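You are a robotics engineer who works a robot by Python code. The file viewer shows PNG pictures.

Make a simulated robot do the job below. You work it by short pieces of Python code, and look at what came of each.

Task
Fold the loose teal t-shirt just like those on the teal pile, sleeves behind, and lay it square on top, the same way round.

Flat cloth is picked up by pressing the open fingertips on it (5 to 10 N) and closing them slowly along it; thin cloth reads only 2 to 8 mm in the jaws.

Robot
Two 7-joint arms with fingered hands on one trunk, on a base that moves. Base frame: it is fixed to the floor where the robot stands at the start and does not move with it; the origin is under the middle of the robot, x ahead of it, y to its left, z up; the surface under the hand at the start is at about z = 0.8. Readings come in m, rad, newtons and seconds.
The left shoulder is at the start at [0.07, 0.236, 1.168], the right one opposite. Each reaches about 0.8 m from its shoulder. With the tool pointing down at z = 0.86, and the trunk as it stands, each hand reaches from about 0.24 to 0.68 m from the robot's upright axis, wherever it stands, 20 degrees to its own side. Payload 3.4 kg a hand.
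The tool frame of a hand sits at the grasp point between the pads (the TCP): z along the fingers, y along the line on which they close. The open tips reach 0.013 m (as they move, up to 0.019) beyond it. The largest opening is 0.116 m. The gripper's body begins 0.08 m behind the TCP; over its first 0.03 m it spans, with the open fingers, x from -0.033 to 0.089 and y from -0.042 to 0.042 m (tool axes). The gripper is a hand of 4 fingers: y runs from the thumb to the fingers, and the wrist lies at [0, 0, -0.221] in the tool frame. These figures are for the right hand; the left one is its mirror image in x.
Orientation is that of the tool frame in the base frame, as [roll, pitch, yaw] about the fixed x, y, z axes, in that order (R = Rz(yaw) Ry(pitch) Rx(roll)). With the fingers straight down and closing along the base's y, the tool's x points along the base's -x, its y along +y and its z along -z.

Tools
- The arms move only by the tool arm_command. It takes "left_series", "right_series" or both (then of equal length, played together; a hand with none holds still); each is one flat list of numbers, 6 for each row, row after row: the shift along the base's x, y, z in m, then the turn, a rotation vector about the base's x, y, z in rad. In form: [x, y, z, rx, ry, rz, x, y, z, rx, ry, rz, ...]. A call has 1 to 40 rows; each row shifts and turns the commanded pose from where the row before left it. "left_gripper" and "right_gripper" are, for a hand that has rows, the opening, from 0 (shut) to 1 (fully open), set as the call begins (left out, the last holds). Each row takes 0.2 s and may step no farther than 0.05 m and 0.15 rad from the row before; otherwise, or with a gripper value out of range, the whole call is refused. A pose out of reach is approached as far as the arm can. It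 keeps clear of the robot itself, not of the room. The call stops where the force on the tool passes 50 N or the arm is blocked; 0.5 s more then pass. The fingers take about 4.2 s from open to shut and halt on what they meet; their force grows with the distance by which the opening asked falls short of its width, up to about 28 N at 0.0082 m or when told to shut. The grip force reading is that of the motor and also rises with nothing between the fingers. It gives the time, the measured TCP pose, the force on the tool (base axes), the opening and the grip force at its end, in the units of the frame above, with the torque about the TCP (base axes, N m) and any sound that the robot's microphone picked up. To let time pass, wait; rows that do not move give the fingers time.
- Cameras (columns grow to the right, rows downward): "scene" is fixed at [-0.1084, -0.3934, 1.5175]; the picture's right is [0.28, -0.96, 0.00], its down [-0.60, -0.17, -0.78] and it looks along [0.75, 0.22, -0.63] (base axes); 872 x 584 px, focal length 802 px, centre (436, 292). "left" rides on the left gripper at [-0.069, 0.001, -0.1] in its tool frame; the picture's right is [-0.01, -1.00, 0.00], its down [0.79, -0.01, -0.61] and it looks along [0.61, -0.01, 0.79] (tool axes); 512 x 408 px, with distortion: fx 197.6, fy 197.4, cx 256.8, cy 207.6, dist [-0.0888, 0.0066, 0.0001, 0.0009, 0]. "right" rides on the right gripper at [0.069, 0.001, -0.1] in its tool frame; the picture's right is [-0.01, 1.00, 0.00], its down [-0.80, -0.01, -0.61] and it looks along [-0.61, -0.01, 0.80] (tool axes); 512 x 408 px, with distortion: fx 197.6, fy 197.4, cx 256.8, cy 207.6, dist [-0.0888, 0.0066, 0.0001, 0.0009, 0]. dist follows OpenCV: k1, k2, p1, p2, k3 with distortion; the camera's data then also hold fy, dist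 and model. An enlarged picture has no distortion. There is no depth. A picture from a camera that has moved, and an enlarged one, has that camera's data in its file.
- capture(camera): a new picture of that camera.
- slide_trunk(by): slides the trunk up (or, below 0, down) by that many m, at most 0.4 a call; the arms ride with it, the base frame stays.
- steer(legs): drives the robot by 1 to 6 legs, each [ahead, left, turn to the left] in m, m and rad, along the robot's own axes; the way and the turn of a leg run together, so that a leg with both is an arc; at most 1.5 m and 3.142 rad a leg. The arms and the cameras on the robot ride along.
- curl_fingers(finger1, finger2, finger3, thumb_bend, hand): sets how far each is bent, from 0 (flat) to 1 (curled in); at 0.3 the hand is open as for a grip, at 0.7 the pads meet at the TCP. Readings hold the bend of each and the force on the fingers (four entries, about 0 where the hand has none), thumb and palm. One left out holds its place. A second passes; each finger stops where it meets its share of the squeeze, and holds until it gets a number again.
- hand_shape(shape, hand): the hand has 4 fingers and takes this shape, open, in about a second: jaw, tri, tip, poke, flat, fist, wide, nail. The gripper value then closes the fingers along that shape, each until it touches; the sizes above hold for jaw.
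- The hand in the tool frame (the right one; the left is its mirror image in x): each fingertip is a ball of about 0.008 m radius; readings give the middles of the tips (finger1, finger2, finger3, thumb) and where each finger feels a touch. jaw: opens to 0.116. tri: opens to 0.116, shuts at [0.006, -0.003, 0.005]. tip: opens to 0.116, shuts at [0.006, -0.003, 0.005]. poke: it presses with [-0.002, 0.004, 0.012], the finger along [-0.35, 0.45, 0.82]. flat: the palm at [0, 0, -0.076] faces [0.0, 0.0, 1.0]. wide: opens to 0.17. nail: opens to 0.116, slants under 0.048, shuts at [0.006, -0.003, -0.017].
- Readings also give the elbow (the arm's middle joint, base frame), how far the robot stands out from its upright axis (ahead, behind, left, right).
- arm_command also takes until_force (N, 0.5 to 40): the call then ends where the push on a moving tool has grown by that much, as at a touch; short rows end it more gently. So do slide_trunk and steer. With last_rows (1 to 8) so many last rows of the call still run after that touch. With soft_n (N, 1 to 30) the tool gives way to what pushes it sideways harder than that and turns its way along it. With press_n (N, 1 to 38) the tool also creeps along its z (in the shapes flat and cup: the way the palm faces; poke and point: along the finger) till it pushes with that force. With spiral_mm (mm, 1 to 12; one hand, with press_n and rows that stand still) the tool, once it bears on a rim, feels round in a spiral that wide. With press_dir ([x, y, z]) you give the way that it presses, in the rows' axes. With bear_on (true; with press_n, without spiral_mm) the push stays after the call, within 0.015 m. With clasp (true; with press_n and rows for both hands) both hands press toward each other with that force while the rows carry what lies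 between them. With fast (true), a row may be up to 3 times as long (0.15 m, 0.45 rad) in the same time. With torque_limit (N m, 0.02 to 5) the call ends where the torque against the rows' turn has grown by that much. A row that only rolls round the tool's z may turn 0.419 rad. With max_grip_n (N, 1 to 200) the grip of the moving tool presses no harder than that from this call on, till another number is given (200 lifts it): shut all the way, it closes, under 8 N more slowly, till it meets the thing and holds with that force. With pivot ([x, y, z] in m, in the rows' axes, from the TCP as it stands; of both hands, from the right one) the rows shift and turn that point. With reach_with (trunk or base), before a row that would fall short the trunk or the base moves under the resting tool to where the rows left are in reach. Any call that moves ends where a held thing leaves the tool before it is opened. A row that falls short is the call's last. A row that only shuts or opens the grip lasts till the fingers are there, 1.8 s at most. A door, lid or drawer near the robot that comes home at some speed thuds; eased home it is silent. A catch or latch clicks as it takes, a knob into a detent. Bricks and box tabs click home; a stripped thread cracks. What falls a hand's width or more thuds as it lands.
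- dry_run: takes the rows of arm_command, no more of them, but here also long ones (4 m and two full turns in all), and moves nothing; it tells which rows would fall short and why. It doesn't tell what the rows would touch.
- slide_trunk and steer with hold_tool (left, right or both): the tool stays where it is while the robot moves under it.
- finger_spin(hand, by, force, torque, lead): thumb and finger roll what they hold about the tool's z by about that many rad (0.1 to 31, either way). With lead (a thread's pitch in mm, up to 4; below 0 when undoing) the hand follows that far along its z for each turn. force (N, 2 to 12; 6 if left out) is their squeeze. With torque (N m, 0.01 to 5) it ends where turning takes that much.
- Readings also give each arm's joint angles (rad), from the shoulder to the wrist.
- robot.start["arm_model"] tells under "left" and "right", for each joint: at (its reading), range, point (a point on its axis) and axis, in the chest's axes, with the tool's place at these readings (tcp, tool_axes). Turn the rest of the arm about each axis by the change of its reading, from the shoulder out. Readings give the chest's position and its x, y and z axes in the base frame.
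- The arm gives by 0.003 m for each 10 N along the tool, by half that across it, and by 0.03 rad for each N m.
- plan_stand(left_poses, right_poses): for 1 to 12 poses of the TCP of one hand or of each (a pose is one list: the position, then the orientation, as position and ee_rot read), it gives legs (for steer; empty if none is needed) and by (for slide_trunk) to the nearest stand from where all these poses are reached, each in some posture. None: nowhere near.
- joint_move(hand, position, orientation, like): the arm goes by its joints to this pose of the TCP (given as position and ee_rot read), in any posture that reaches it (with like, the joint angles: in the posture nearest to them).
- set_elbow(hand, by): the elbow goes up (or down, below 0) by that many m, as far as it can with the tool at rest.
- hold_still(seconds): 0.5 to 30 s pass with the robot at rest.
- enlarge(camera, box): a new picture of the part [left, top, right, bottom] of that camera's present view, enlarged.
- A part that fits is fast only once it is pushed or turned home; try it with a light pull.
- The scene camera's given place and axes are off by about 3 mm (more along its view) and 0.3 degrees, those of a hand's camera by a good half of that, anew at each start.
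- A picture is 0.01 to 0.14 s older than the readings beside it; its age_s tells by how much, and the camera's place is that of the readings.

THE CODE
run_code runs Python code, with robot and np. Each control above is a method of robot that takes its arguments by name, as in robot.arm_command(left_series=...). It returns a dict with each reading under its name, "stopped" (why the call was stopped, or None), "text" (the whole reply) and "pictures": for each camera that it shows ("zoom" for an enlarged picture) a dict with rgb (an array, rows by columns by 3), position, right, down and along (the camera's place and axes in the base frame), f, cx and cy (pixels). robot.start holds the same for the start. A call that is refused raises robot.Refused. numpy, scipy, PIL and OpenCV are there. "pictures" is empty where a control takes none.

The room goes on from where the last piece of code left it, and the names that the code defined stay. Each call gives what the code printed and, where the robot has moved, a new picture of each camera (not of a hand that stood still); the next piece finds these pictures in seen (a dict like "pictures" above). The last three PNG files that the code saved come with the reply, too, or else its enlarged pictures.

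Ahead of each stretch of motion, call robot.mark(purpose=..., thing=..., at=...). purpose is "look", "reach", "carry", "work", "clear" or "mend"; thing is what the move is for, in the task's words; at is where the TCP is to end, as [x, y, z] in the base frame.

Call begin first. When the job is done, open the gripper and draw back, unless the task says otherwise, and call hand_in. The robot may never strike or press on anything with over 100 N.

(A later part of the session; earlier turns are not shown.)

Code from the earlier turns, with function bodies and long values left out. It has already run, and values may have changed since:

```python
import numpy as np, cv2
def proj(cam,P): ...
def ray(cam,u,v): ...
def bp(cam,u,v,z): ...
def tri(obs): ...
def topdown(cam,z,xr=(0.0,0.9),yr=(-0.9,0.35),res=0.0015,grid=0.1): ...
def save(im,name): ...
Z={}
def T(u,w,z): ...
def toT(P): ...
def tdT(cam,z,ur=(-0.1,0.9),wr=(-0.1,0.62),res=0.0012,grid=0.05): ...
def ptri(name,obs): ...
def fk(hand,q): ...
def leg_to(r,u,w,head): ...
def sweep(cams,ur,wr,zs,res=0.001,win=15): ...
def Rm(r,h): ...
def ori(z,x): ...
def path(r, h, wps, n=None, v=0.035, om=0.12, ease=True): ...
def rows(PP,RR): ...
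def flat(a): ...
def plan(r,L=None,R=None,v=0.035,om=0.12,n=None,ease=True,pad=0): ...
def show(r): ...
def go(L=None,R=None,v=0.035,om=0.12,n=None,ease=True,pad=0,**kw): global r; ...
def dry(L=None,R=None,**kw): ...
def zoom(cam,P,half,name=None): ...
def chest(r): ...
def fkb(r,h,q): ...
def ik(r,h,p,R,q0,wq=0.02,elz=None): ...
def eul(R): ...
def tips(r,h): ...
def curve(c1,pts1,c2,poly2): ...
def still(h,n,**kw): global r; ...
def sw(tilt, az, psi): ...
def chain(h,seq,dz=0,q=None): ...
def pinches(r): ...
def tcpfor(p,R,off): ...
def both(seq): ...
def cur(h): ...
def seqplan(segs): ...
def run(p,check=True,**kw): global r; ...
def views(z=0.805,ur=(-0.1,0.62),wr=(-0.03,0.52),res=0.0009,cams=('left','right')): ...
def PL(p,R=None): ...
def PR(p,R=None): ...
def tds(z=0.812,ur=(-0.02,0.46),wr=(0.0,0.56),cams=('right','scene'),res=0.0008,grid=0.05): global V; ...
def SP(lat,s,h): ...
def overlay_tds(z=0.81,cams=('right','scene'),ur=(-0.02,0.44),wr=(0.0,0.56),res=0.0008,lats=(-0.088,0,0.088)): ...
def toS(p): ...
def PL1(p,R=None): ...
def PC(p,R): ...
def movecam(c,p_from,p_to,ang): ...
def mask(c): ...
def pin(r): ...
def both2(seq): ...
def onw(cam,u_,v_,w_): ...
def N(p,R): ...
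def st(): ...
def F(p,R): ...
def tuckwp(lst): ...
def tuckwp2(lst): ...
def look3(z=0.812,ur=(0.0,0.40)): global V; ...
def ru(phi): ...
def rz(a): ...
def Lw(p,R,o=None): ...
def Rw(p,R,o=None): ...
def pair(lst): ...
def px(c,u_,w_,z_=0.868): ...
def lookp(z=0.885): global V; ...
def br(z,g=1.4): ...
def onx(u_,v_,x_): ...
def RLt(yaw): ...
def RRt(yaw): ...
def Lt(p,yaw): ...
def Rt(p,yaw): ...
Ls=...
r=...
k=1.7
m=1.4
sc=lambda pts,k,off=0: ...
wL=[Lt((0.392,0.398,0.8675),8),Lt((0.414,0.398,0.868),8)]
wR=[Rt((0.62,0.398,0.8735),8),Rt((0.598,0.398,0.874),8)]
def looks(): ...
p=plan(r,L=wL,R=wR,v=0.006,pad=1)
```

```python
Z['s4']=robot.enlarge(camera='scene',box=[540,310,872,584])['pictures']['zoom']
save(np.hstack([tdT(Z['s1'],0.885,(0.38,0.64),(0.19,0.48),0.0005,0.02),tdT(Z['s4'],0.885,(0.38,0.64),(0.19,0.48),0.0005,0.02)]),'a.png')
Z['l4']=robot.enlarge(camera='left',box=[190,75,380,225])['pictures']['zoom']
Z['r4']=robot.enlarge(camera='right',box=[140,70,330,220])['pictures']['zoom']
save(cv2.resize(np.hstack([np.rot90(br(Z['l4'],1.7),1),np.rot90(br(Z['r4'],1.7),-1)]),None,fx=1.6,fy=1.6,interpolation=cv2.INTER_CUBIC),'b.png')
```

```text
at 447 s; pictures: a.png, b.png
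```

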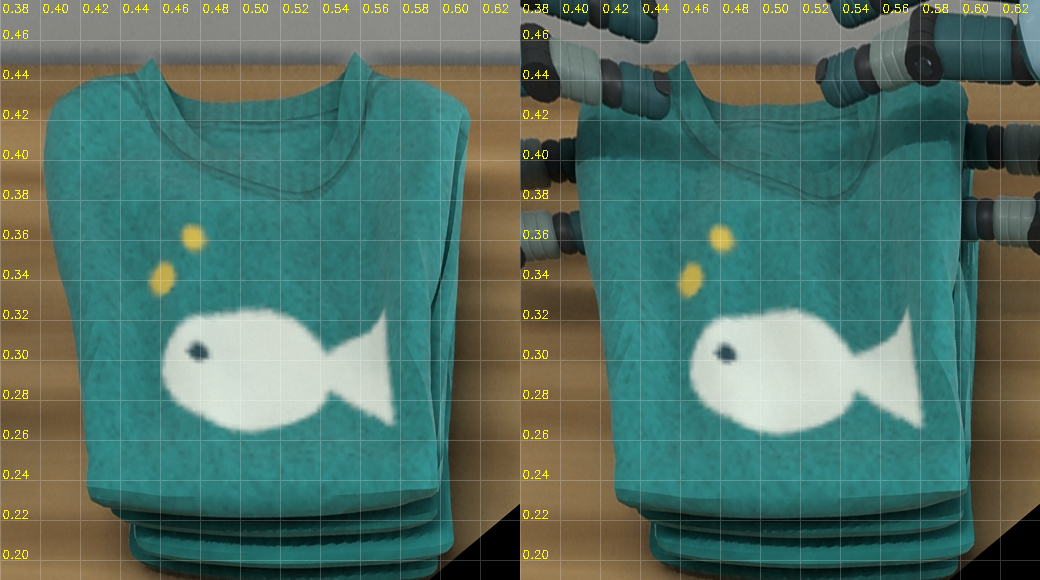

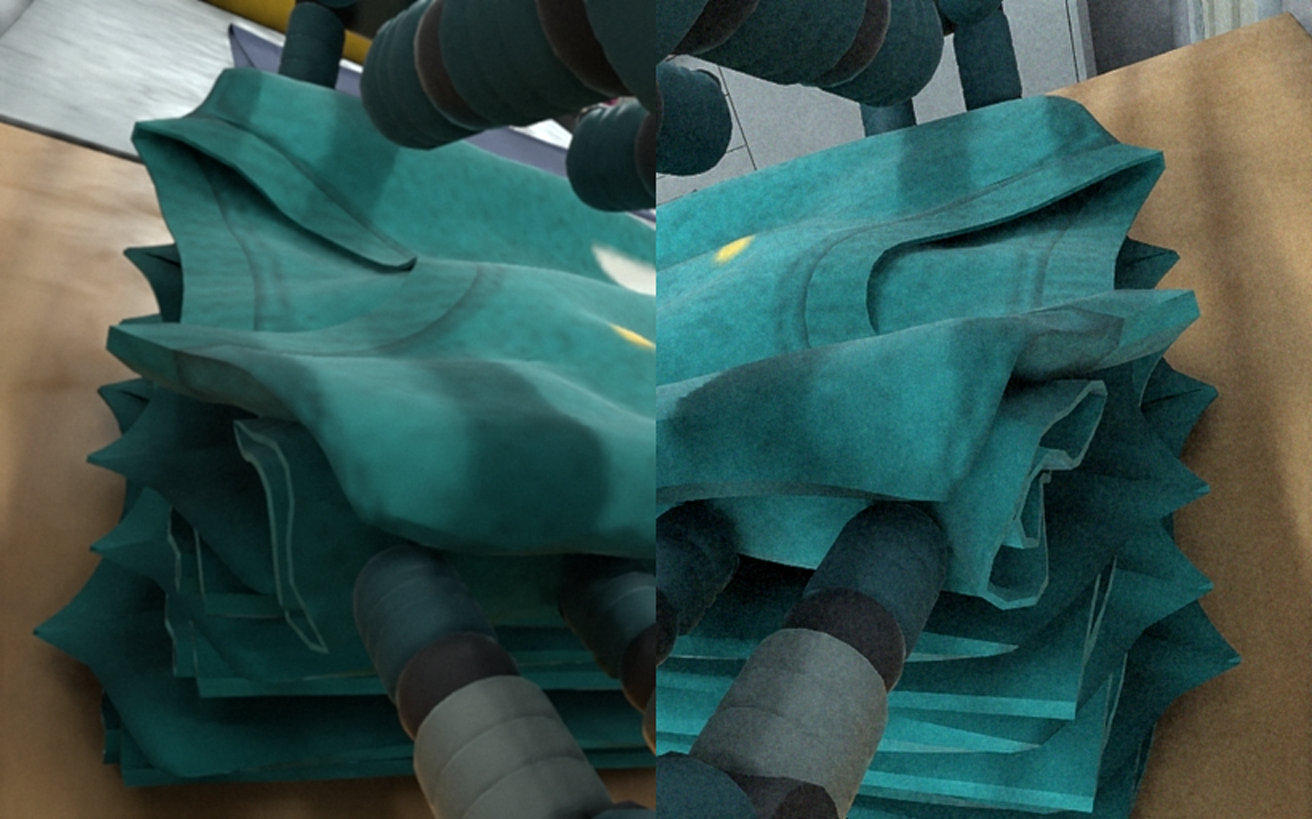

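```python
A=Z['s1']['rgb'][260:584,170:640]; B=Z['s4']['rgb'][260:584,170:640]
d=np.clip(np.abs(cv2.GaussianBlur(A.astype(float),(5,5),0)-cv2.GaussianBlur(B.astype(float),(5,5),0)).sum(2)*4,0,255).astype(np.uint8)
save(np.vstack([np.hstack([np.clip(A*1.5,0,255).astype(np.uint8),np.clip(B*1.5,0,255).astype(np.uint8)]),np.hstack([np.dstack([d]*3),np.dstack([d]*3)*0])]),'a.png')
```

```text
at 447 s; pictures: a.png
```

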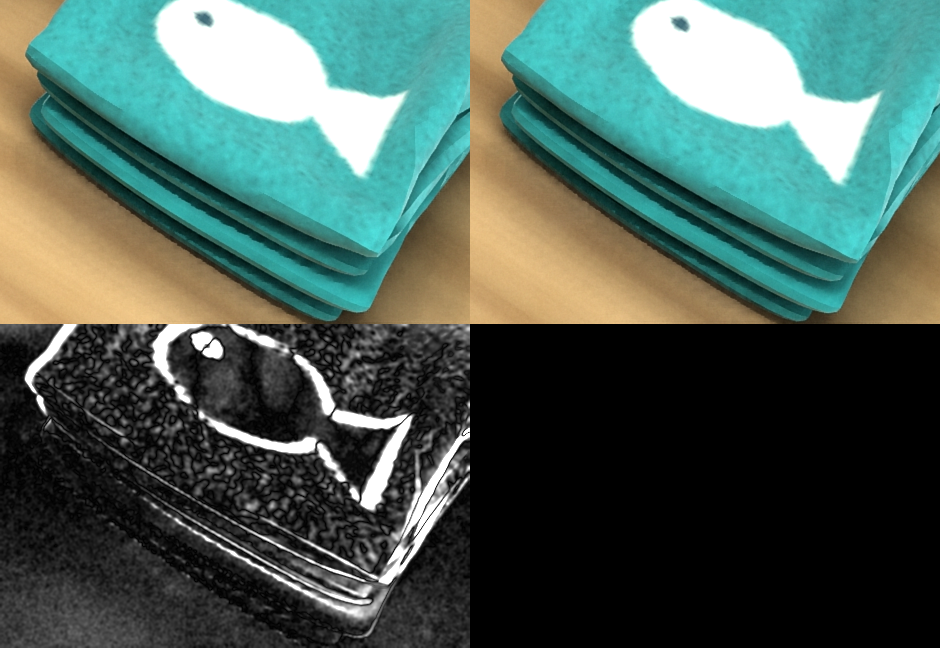

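```python
wL=[Lt((0.417,0.398,0.876),8),Lt((0.428,0.398,0.879),8),Lt((0.441,0.398,0.880),8)]
wR=[Rt((0.596,0.398,0.877),8),Rt((0.590,0.398,0.879),8),Rt((0.583,0.398,0.880),8)]
FL0,FR0=np.array(r['left_force']),np.array(r['right_force'])
p=plan(r,L=wL,R=wR,v=0.005,pad=1)
def looks2():
    Z['s5']=robot.enlarge(camera='scene',box=[540,310,872,584])['pictures']['zoom']
    save(np.hstack([tdT(Z['s1'],0.885,(0.38,0.64),(0.19,0.48),0.0005,0.02),tdT(Z['s5'],0.885,(0.38,0.64),(0.19,0.48),0.0005,0.02)]),'a.png')
    Z['l4']=robot.enlarge(camera='left',box=[190,75,380,225])['pictures']['zoom']
    Z['r4']=robot.enlarge(camera='right',box=[140,70,330,220])['pictures']['zoom']
    save(cv2.resize(np.hstack([np.rot90(br(Z['l4'],1.7),1),np.rot90(br(Z['r4'],1.7),-1)]),None,fx=1.6,fy=1.6,interpolation=cv2.INTER_CUBIC),'b.png')
    save(Z['s5']['rgb'],'c.png')
if run(p):
    st(); looks2()
```

```text
rows 10
t 449.9 stopped None
left [0.4427 0.3981 0.8896] x [ 0.14 -0.99 -0.  ] z [ 0.77  0.11 -0.63] F [0.2, -0.2, 0.9] w 0.0586 gf 0.1 ff [0.0, 0.0, 0.0, 0.0, 0.0, 0.0] 
   q [1.379, 0.443, -1.384, 0.915, -0.972, 1.091, -1.185] elbow [0.1619 0.0853 1.045 ]
right [0.5826 0.3975 0.8889] x [ 0.14  0.99 -0.  ] z [-0.77  0.11 -0.63] F [-8.5, -5.1, 4.0] w 0.0589 gf 0.1 ff [0.0, 0.0, 0.1, 0.0, 0.0, 0.0] 
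   q [1.391, 0.506, -1.407, 0.881, -0.904, 1.159, -1.276] elbow [0.8331 0.0763 1.048 ]
["left joints allow a turn about the tool's z of: [1.745, -4.712]", "right joints allow a turn about the tool's z of: [4.538, -1.745]"]
[[0.4382 0.4169 0.8814]
 [0.4441 0.3791 0.88  ]
 [0.4901 0.3852 0.9379]
 [0.4845 0.4221 0.9381]] 
 [[0.5866 0.4163 0.8804]
 [0.581  0.3783 0.8794]
 [0.5354 0.3856 0.9363]
 [0.5402 0.4223 0.9368]]
dF [-1.8 -2.3 -0.3] [-1.  -0.7 -0.2]
at 450 s; pictures: scene, right, left, a.png, b.png, c.png
```

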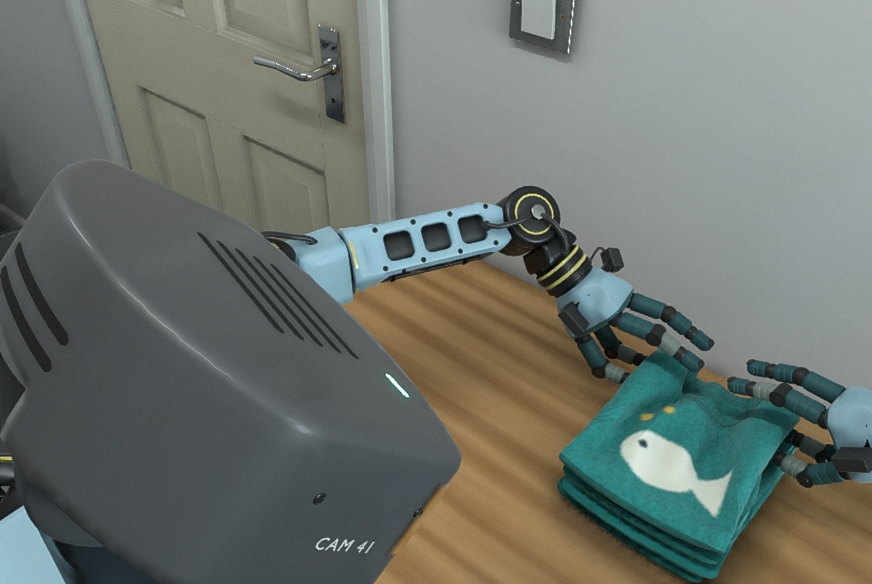

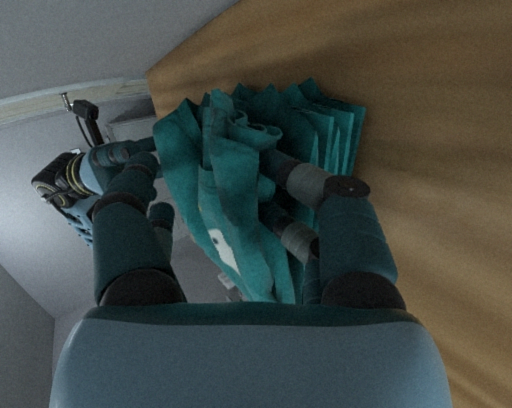

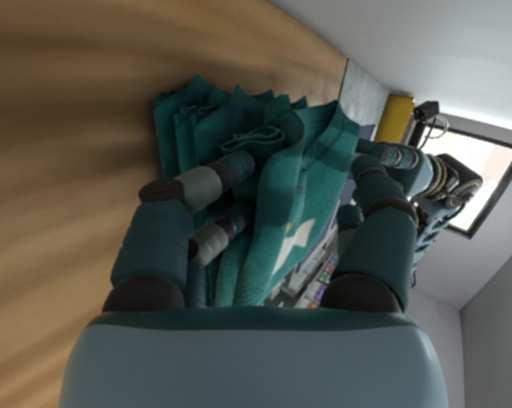

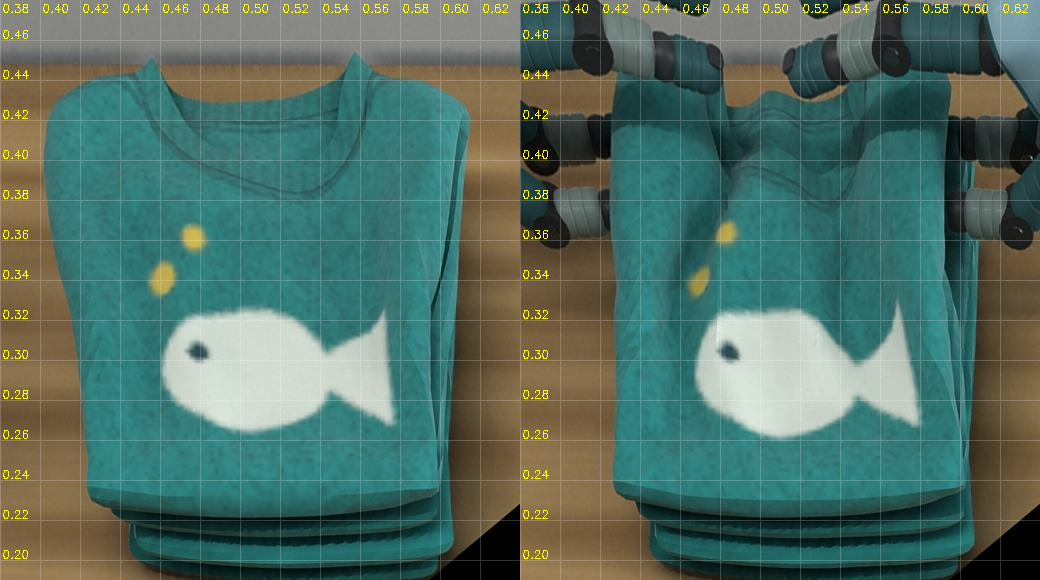

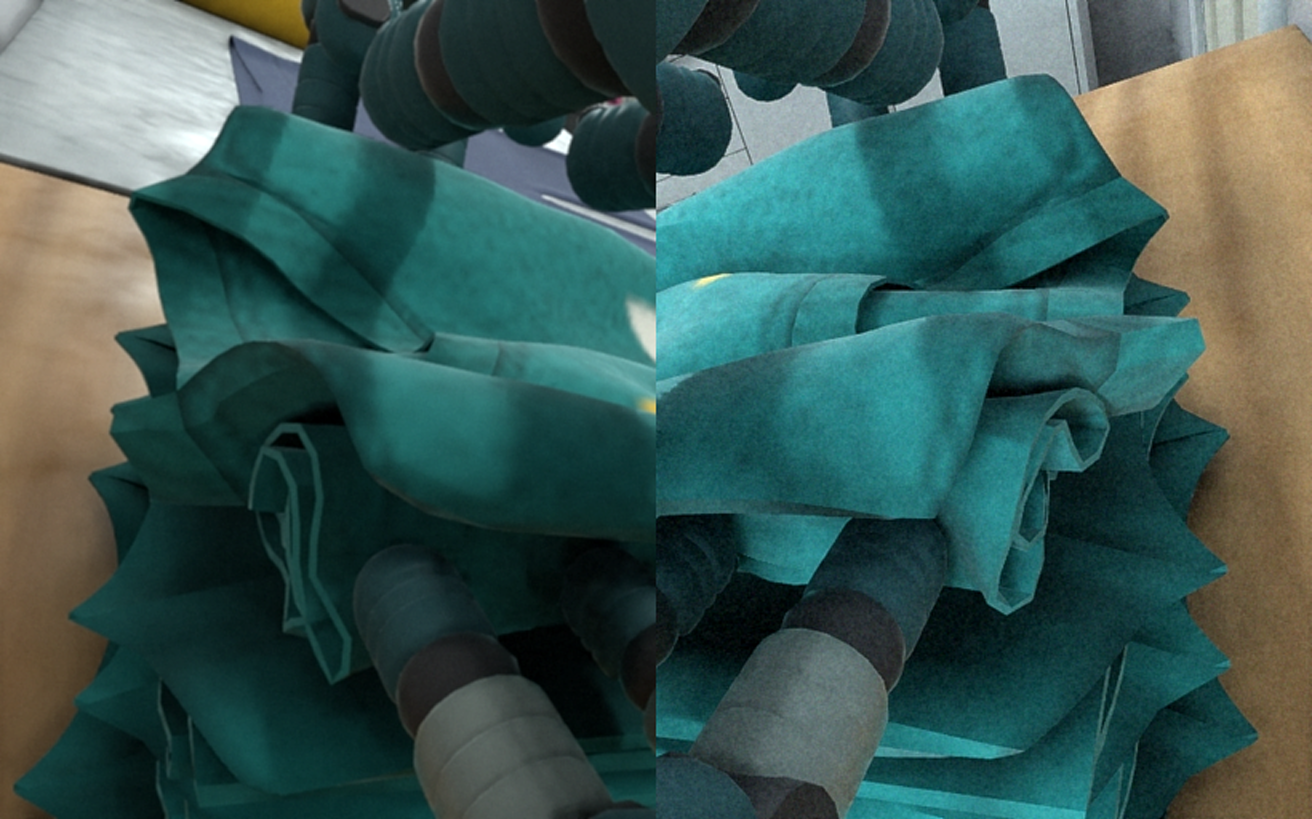

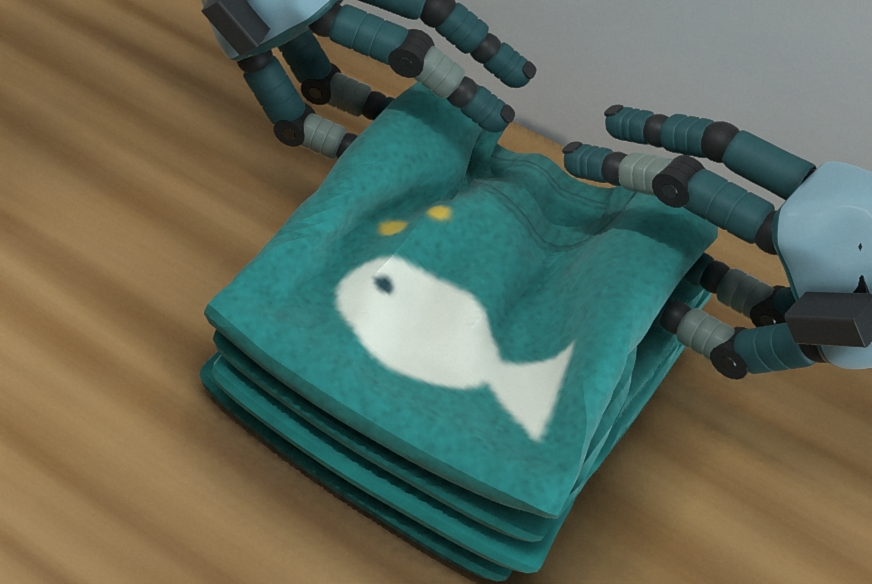

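```python
wL=[Lt((0.416,0.398,0.878),8)]
wR=[Rt((0.602,0.398,0.878),8)]
p=plan(r,L=wL,R=wR,v=0.005,pad=2)
if run(p):
    st(); looks2()
```

```text
rows 9
t 451.9 stopped None
left [0.4172 0.3972 0.8869] x [ 0.14 -0.99 -0.  ] z [ 0.77  0.11 -0.63] F [-0.3, -0.8, 1.7] w 0.0586 gf 0.1 ff [0.0, 0.1, 0.1, 0.0, 0.0, 0.1] 
   q [1.365, 0.494, -1.37, 0.925, -0.962, 1.119, -1.222] elbow [0.1487 0.0805 1.043 ]
right [0.6008 0.3986 0.8877] x [ 0.14  0.99 -0.  ] z [-0.77  0.11 -0.63] F [-7.9, -3.6, 4.8] w 0.0589 gf 0.2 ff [0.0, 0.0, 0.0, 0.1, 0.0, 0.1] 
   q [1.386, 0.525, -1.396, 0.857, -0.897, 1.19, -1.309] elbow [0.8384 0.0742 1.048 ]
["left joints allow a turn about the tool's z of: [1.745, -4.538]", "right joints allow a turn about the tool's z of: [4.538, -1.745]"]
[[0.414  0.4154 0.8775]
 [0.4186 0.3782 0.8773]
 [0.4646 0.3843 0.9352]
 [0.459  0.4212 0.9355]] 
 [[0.6048 0.4174 0.8792]
 [0.5992 0.3794 0.8782]
 [0.5536 0.3867 0.9351]
 [0.5584 0.4234 0.9356]]
dF [-2.3 -2.9  0.5] [-0.4  0.8  0.6]
at 452 s; pictures: scene, right, left, a.png, b.png, c.png
```

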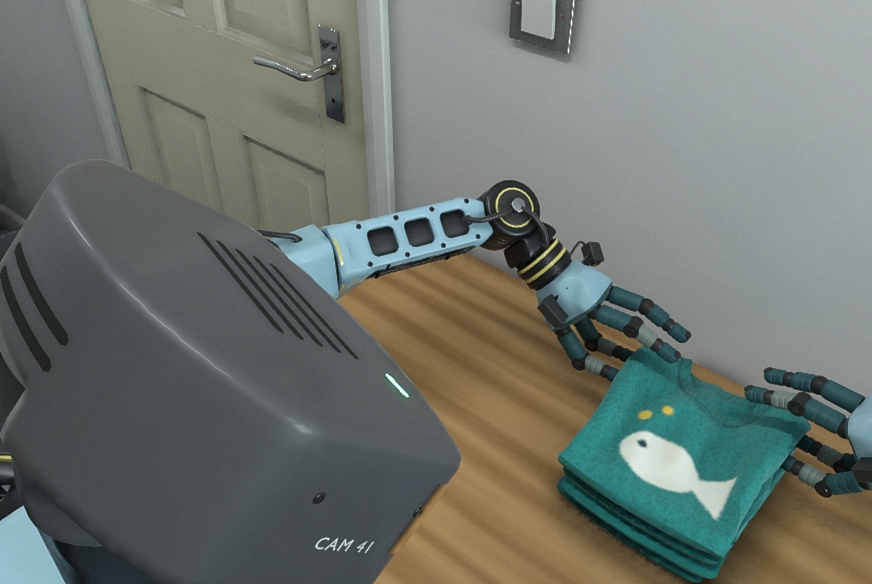

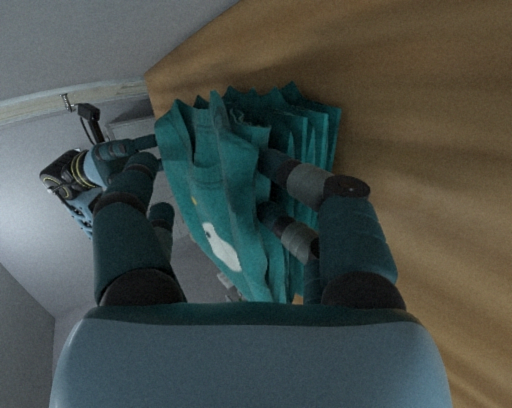

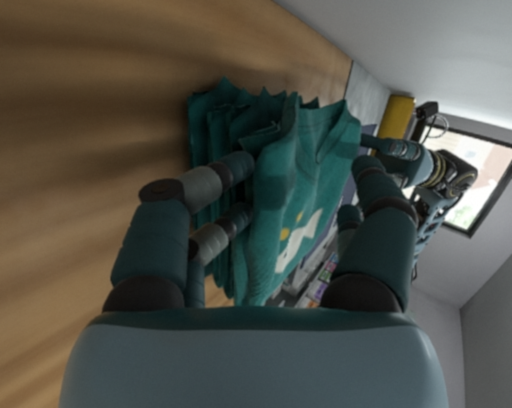

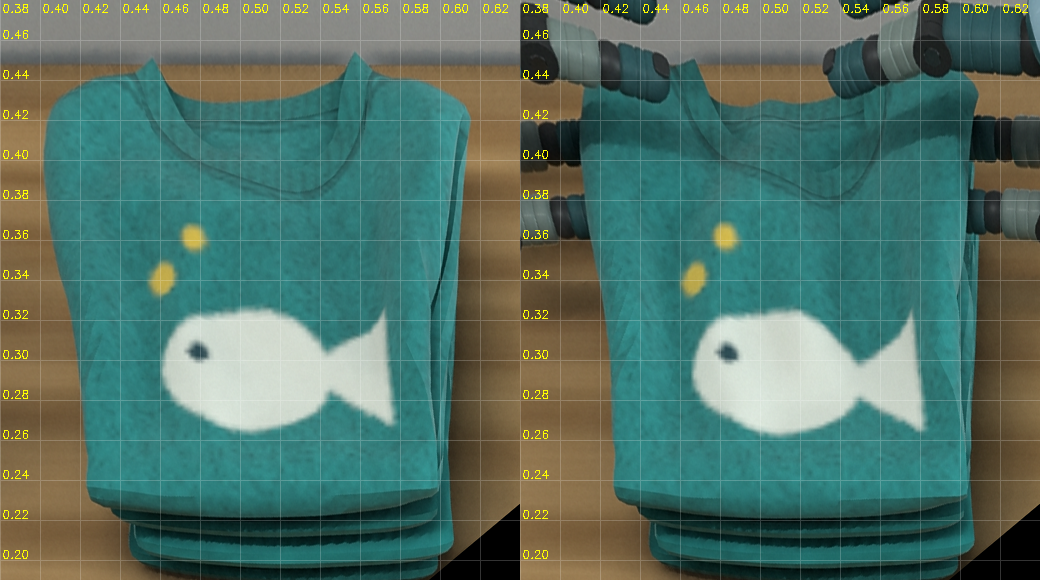

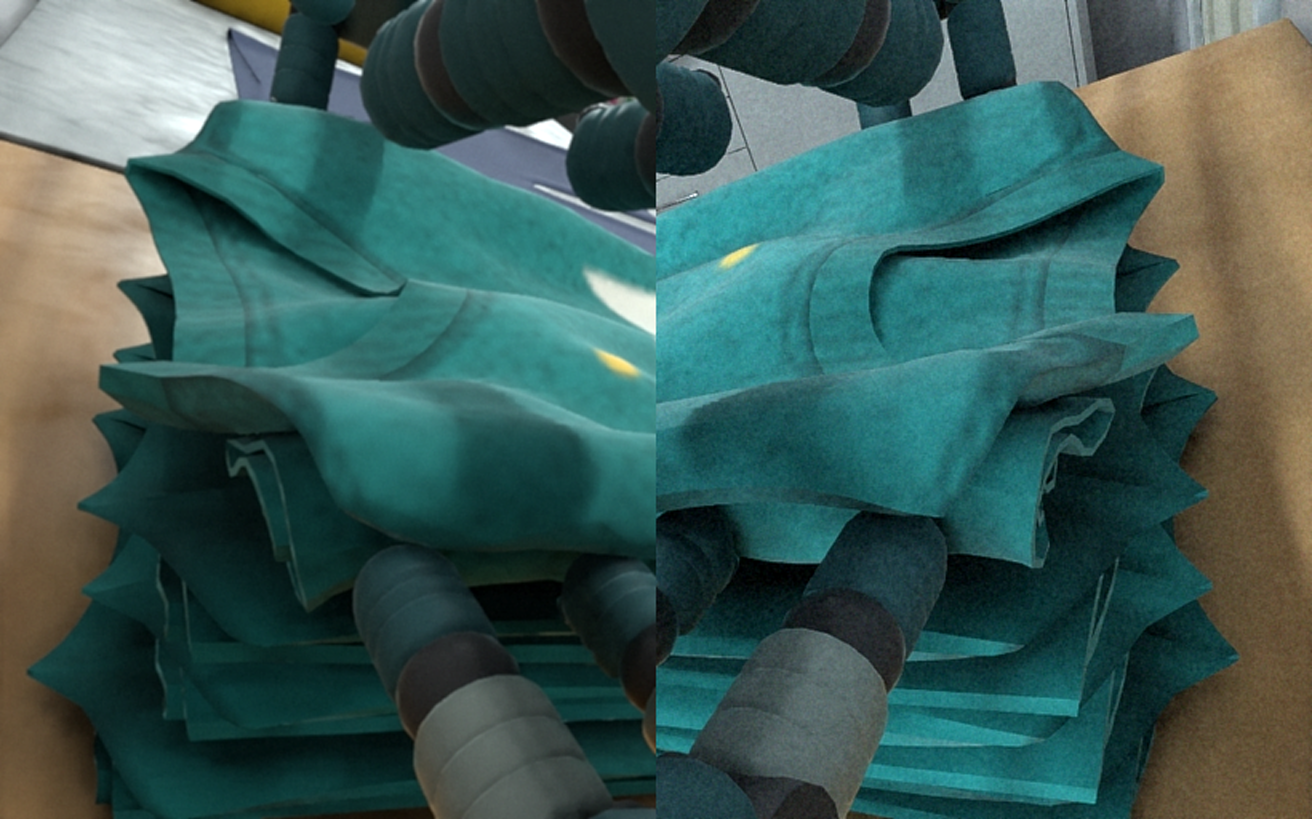

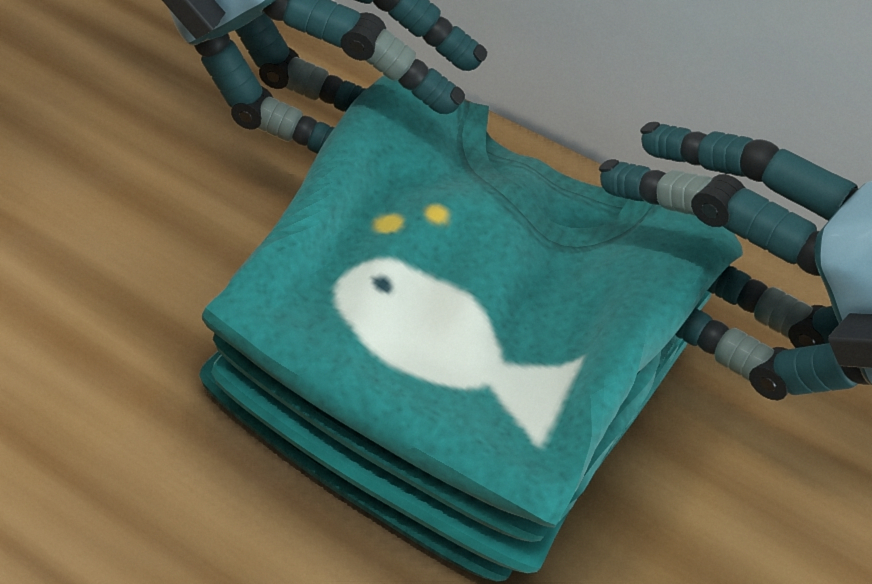

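```python
wL=[Lt((0.410,0.42,0.876),14),Lt((0.400,0.442,0.874),21),Lt((0.372,0.445,0.880),24),Lt((0.345,0.42,0.91),24)]
wR=[Rt((0.608,0.42,0.877),14),Rt((0.618,0.442,0.875),21),Rt((0.646,0.445,0.881),24),Rt((0.675,0.42,0.91),24)]
robot.mark(purpose="clear",thing="folded teal t-shirt",at=[float(x) for x in T(*wL[-1][0])])
p=plan(r,L=wL,R=wR,v=0.009,om=0.06,pad=2)
if run(p):
    st(); looks2()
```

```text
rows 19
t 455.8 stopped None
left [0.3461 0.4208 0.9191] x [ 0.4  -0.92  0.01] z [ 0.71  0.31 -0.63] F [0.6, -1.3, 0.5] w 0.0586 gf 0.1 ff [0.1, 0.0, 0.1, 0.0, 0.0, 0.0] 
   q [1.414, 0.691, -1.379, 1.084, -1.018, 1.002, -0.979] elbow [0.1009 0.0574 1.058 ]
right [0.6735 0.4202 0.9193] x [0.41 0.91 0.  ] z [-0.71  0.32 -0.62] F [-7.4, -3.8, 3.6] w 0.0589 gf 0.1 ff [0.0, 0.0, 0.0, 0.1, 0.1, 0.0] 
   q [1.452, 0.74, -1.452, 1.031, -0.897, 1.03, -1.1] elbow [0.8889 0.0462 1.066 ]
["left joints allow a turn about the tool's z of: [2.094, -4.538]", "right joints allow a turn about the tool's z of: [4.538, -1.92]"]
[[0.3382 0.4374 0.9094]
 [0.3526 0.4027 0.9097]
 [0.395  0.4215 0.9676]
 [0.3798 0.4556 0.9674]] 
 [[0.6825 0.4373 0.9108]
 [0.6667 0.4023 0.9098]
 [0.6252 0.4216 0.967 ]
 [0.64   0.4556 0.9676]]
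dF [-1.4 -3.4 -0.7] [ 0.1  0.6 -0.6]
at 456 s; pictures: scene, right, left, a.png, b.png, c.png
```

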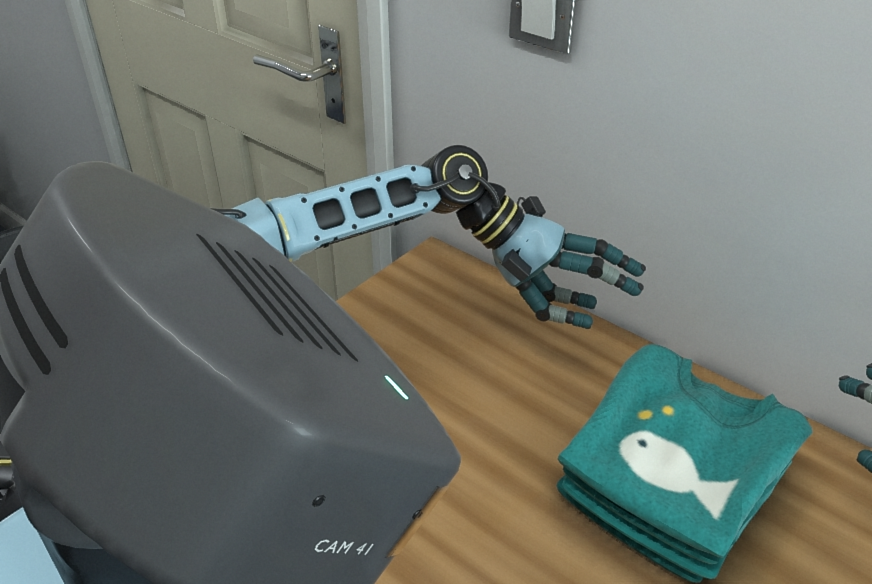

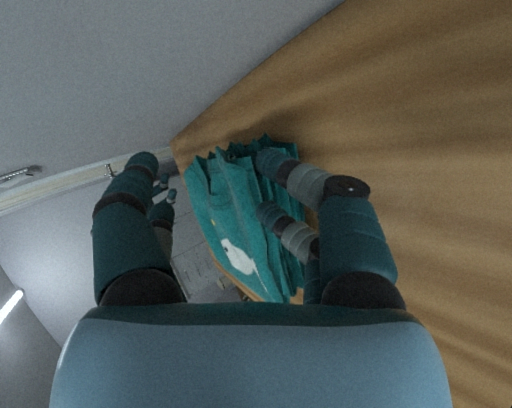

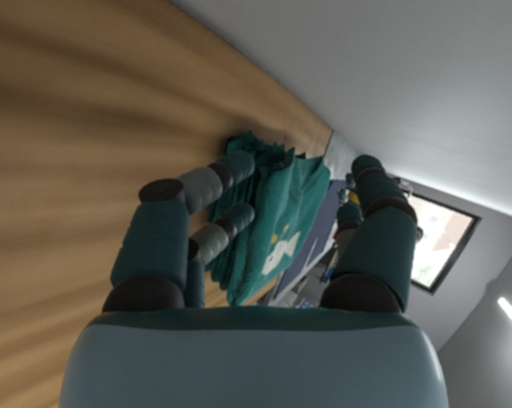

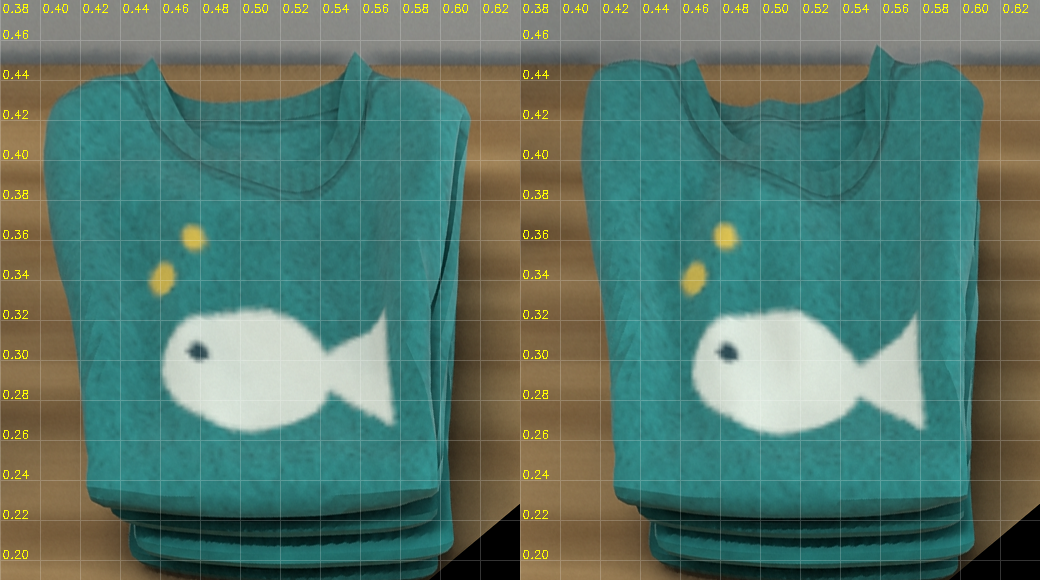

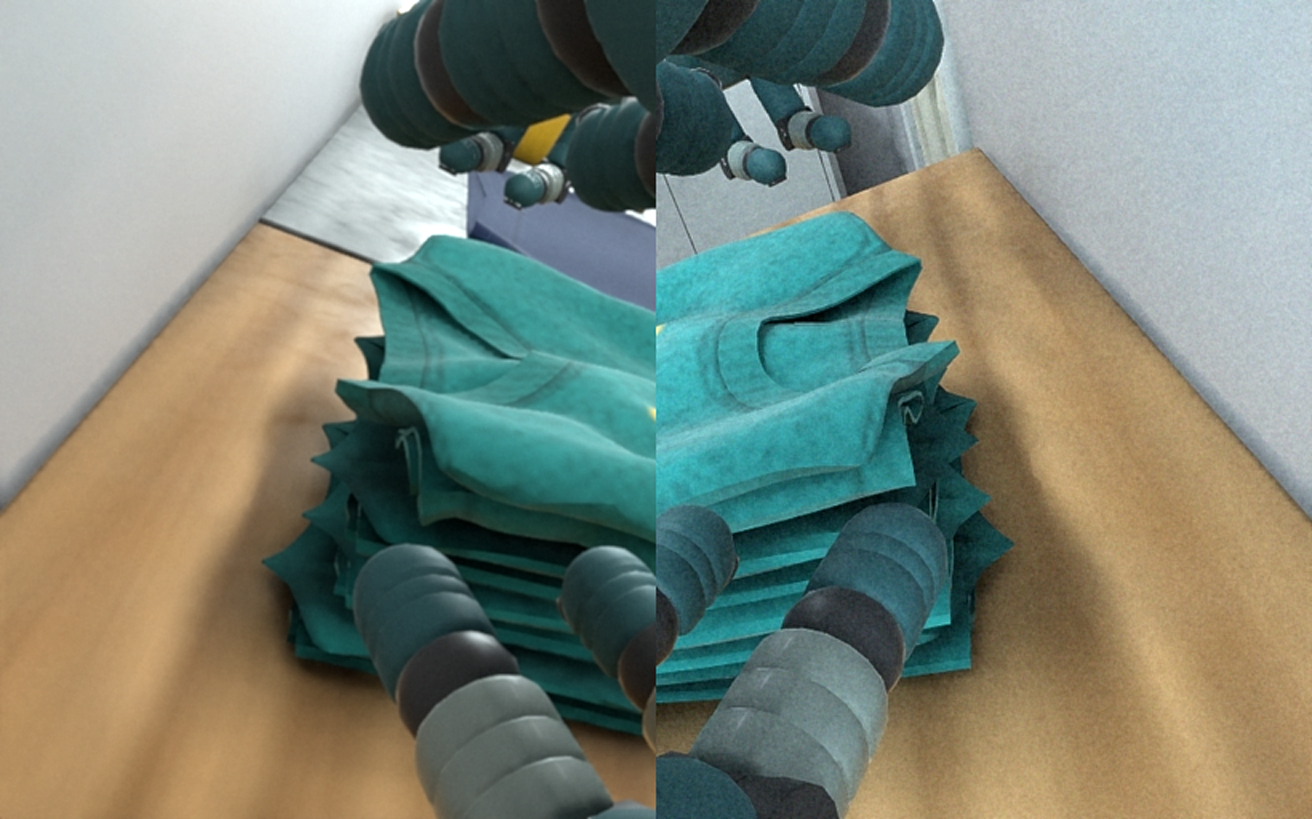

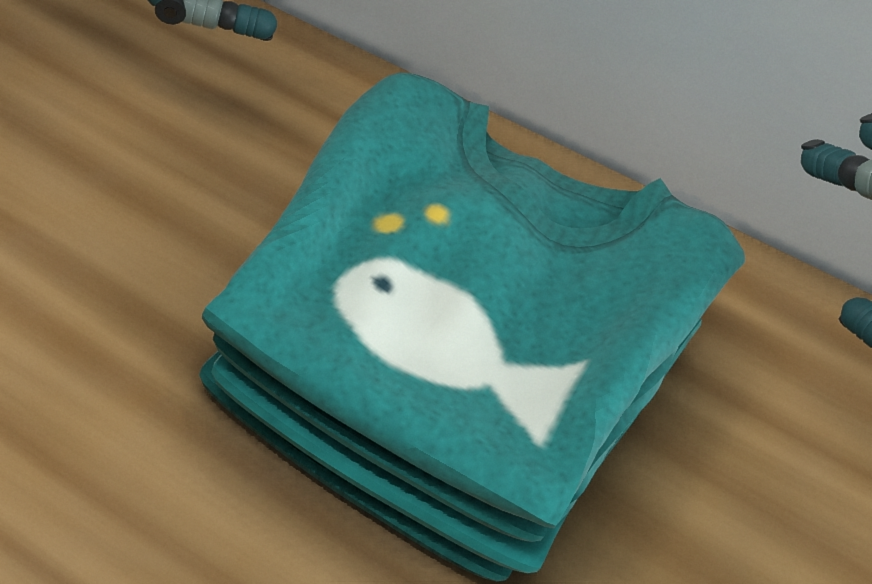

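```python
H,W=Z['l4']['rgb'].shape[:2]; print(H,W)
Lp=lambda j,i:(W-1-i/1.6,j/1.6); Rp=lambda j,i:(i/1.6,H-1-(j/1.6-H))
ptri('collarL',[(Z['s5'],488,107),(Z['l4'],*Lp(337,380)),(Z['r4'],*Rp(920,261))])
ptri('collarR',[(Z['s5'],660,179),(Z['l4'],*Lp(371,264)),(Z['r4'],*Rp(958,341))])
ptri('ridgeL',[(Z['s5'],410,75),(Z['r4'],*Rp(848,212))])
ptri('ridgeR',[(Z['s5'],712,215),(Z['l4'],*Lp(437,237))])
ptri('cornerR',[(Z['s5'],744,258),(Z['r4'],*Rp(858,466))])
print('L nose',[toT(bp(Z['l4'],*Lp(*q),zz)) for q in [(470,487),(560,505)] for zz in (0.875,0.885)])
print('L hem',[toT(bp(Z['l4'],*Lp(*q),zz)) for q in [(425,523),(520,533)] for zz in (0.86,0.87)])
print('R hem',[toT(bp(Z['r4'],*Rp(*q),zz)) for q in [(914,484),(800,510)] for zz in (0.86,0.87)])
```

```text
410 512
collarL base [ 0.6211 -0.4886  0.8763] table [0.4649 0.4587 0.8763] [array([0.3, 1. ]), array([ 0.5, -2.7]), array([-0.4,  1.8])]
collarR base [ 0.5849 -0.5746  0.8821] table [0.5583 0.4601 0.8821] [array([0.3, 0.1]), array([ 0.7, -2. ]), array([0.6, 2.8])]
ridgeL base [ 0.6177 -0.4446  0.8927] table [0.4261 0.4379 0.8927] [array([ 0.2, -0.5]), array([0.5, 0.2])]
ridgeR base [ 0.5525 -0.5942  0.8936] table [0.5892 0.4383 0.8936] [array([-1.4,  1.7]), array([ 1.7, -0.8])]
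cornerR base [ 0.5369 -0.6113  0.8843] table [0.6112 0.4309 0.8843] [array([0.2, 2. ]), array([-2.4, -0.9])]
L nose [array([0.4304, 0.417 , 0.875 ]), array([0.4131, 0.4204, 0.885 ]), array([0.4351, 0.3903, 0.875 ]), array([0.4174, 0.3962, 0.885 ])]
L hem [array([0.4303, 0.4248, 0.86  ]), array([0.4152, 0.4271, 0.87  ]), array([0.4387, 0.3965, 0.86  ]), array([0.4229, 0.4012, 0.87  ])]
R hem [array([0.5895, 0.44  , 0.86  ]), array([0.6047, 0.4409, 0.87  ]), array([0.5871, 0.4075, 0.86  ]), array([0.6025, 0.4111, 0.87  ])]
at 456 s; pictures: none, as the robot has not moved
```

```python
wL=[((0.31,0.36,0.97),sw(48,28,292)),((0.27,0.24,1.04),sw(40,30,280))]
wR=[((0.71,0.36,0.97),sw(48,152,68)),((0.75,0.24,1.04),sw(40,150,80))]
robot.mark(purpose="clear",thing="folded teal t-shirt on the teal pile",at=[float(x) for x in T(*wL[-1][0])])
p=plan(r,L=wL,R=wR,v=0.025,pad=2)
if run(p,left_gripper=1.0,right_gripper=1.0):
    z=robot.enlarge(camera='scene',box=[540,310,872,584])['pictures']['zoom']
    print(np.abs(z['rgb'][60:500,200:760].astype(float)-Z['s5']['rgb'][60:500,200:760]).mean())
```

```text
rows 14
t 459.3 stopped None
left [0.2703 0.2393 1.0405] x [ 0.25 -0.94 -0.22] z [ 0.55  0.33 -0.76] F [0.6, -0.7, 0.2] w 0.1156 gf 0.1 ff [0.0, 0.0, 0.0, 0.0, 0.0, 0.1] 
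   q [1.689, 1.328, -1.316, 1.955, -1.15, 1.244, -0.726] elbow [-0.0066 -0.0783  1.108 ]
right [0.7502 0.2394 1.0403] x [0.25 0.94 0.22] z [-0.55  0.32 -0.77] F [-8.2, -4.0, 3.9] w 0.1159 gf 0.1 ff [0.1, 0.0, 0.1, 0.0, 0.1, 0.0] 
   q [1.726, 1.381, -1.361, 1.873, -1.087, 1.297, -0.867] elbow [ 0.9879 -0.0971  1.108 ]
["left joints allow a turn about the tool's z of: [2.269, -3.665]", "right joints allow a turn about the tool's z of: [3.84, -2.094]"]
5.3250202922077925
at 459 s; pictures: scene, right, left, 709_zoom.png
```

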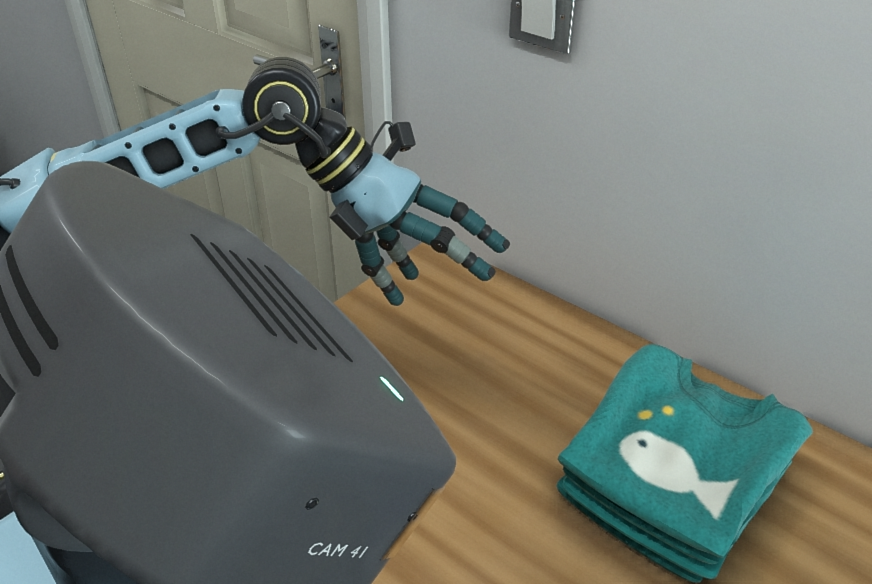

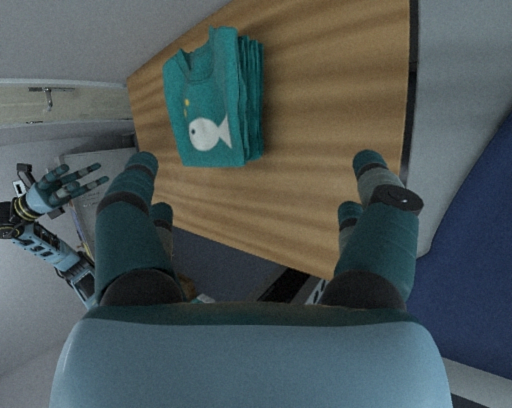

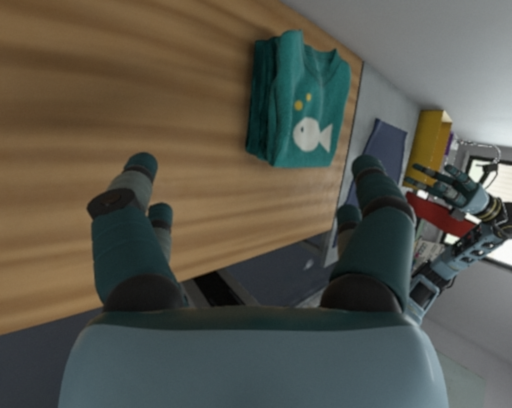

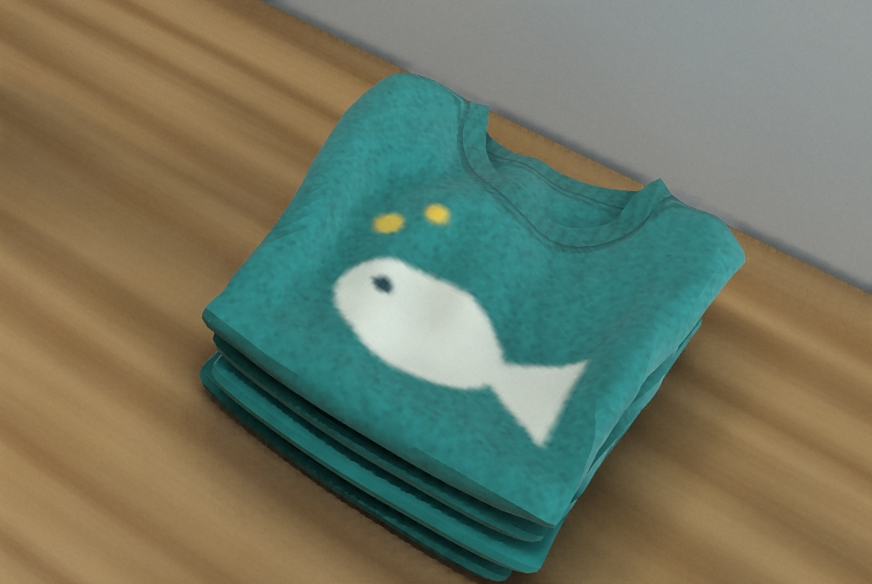

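Request:
hand_in()

```text
Handed in.
```

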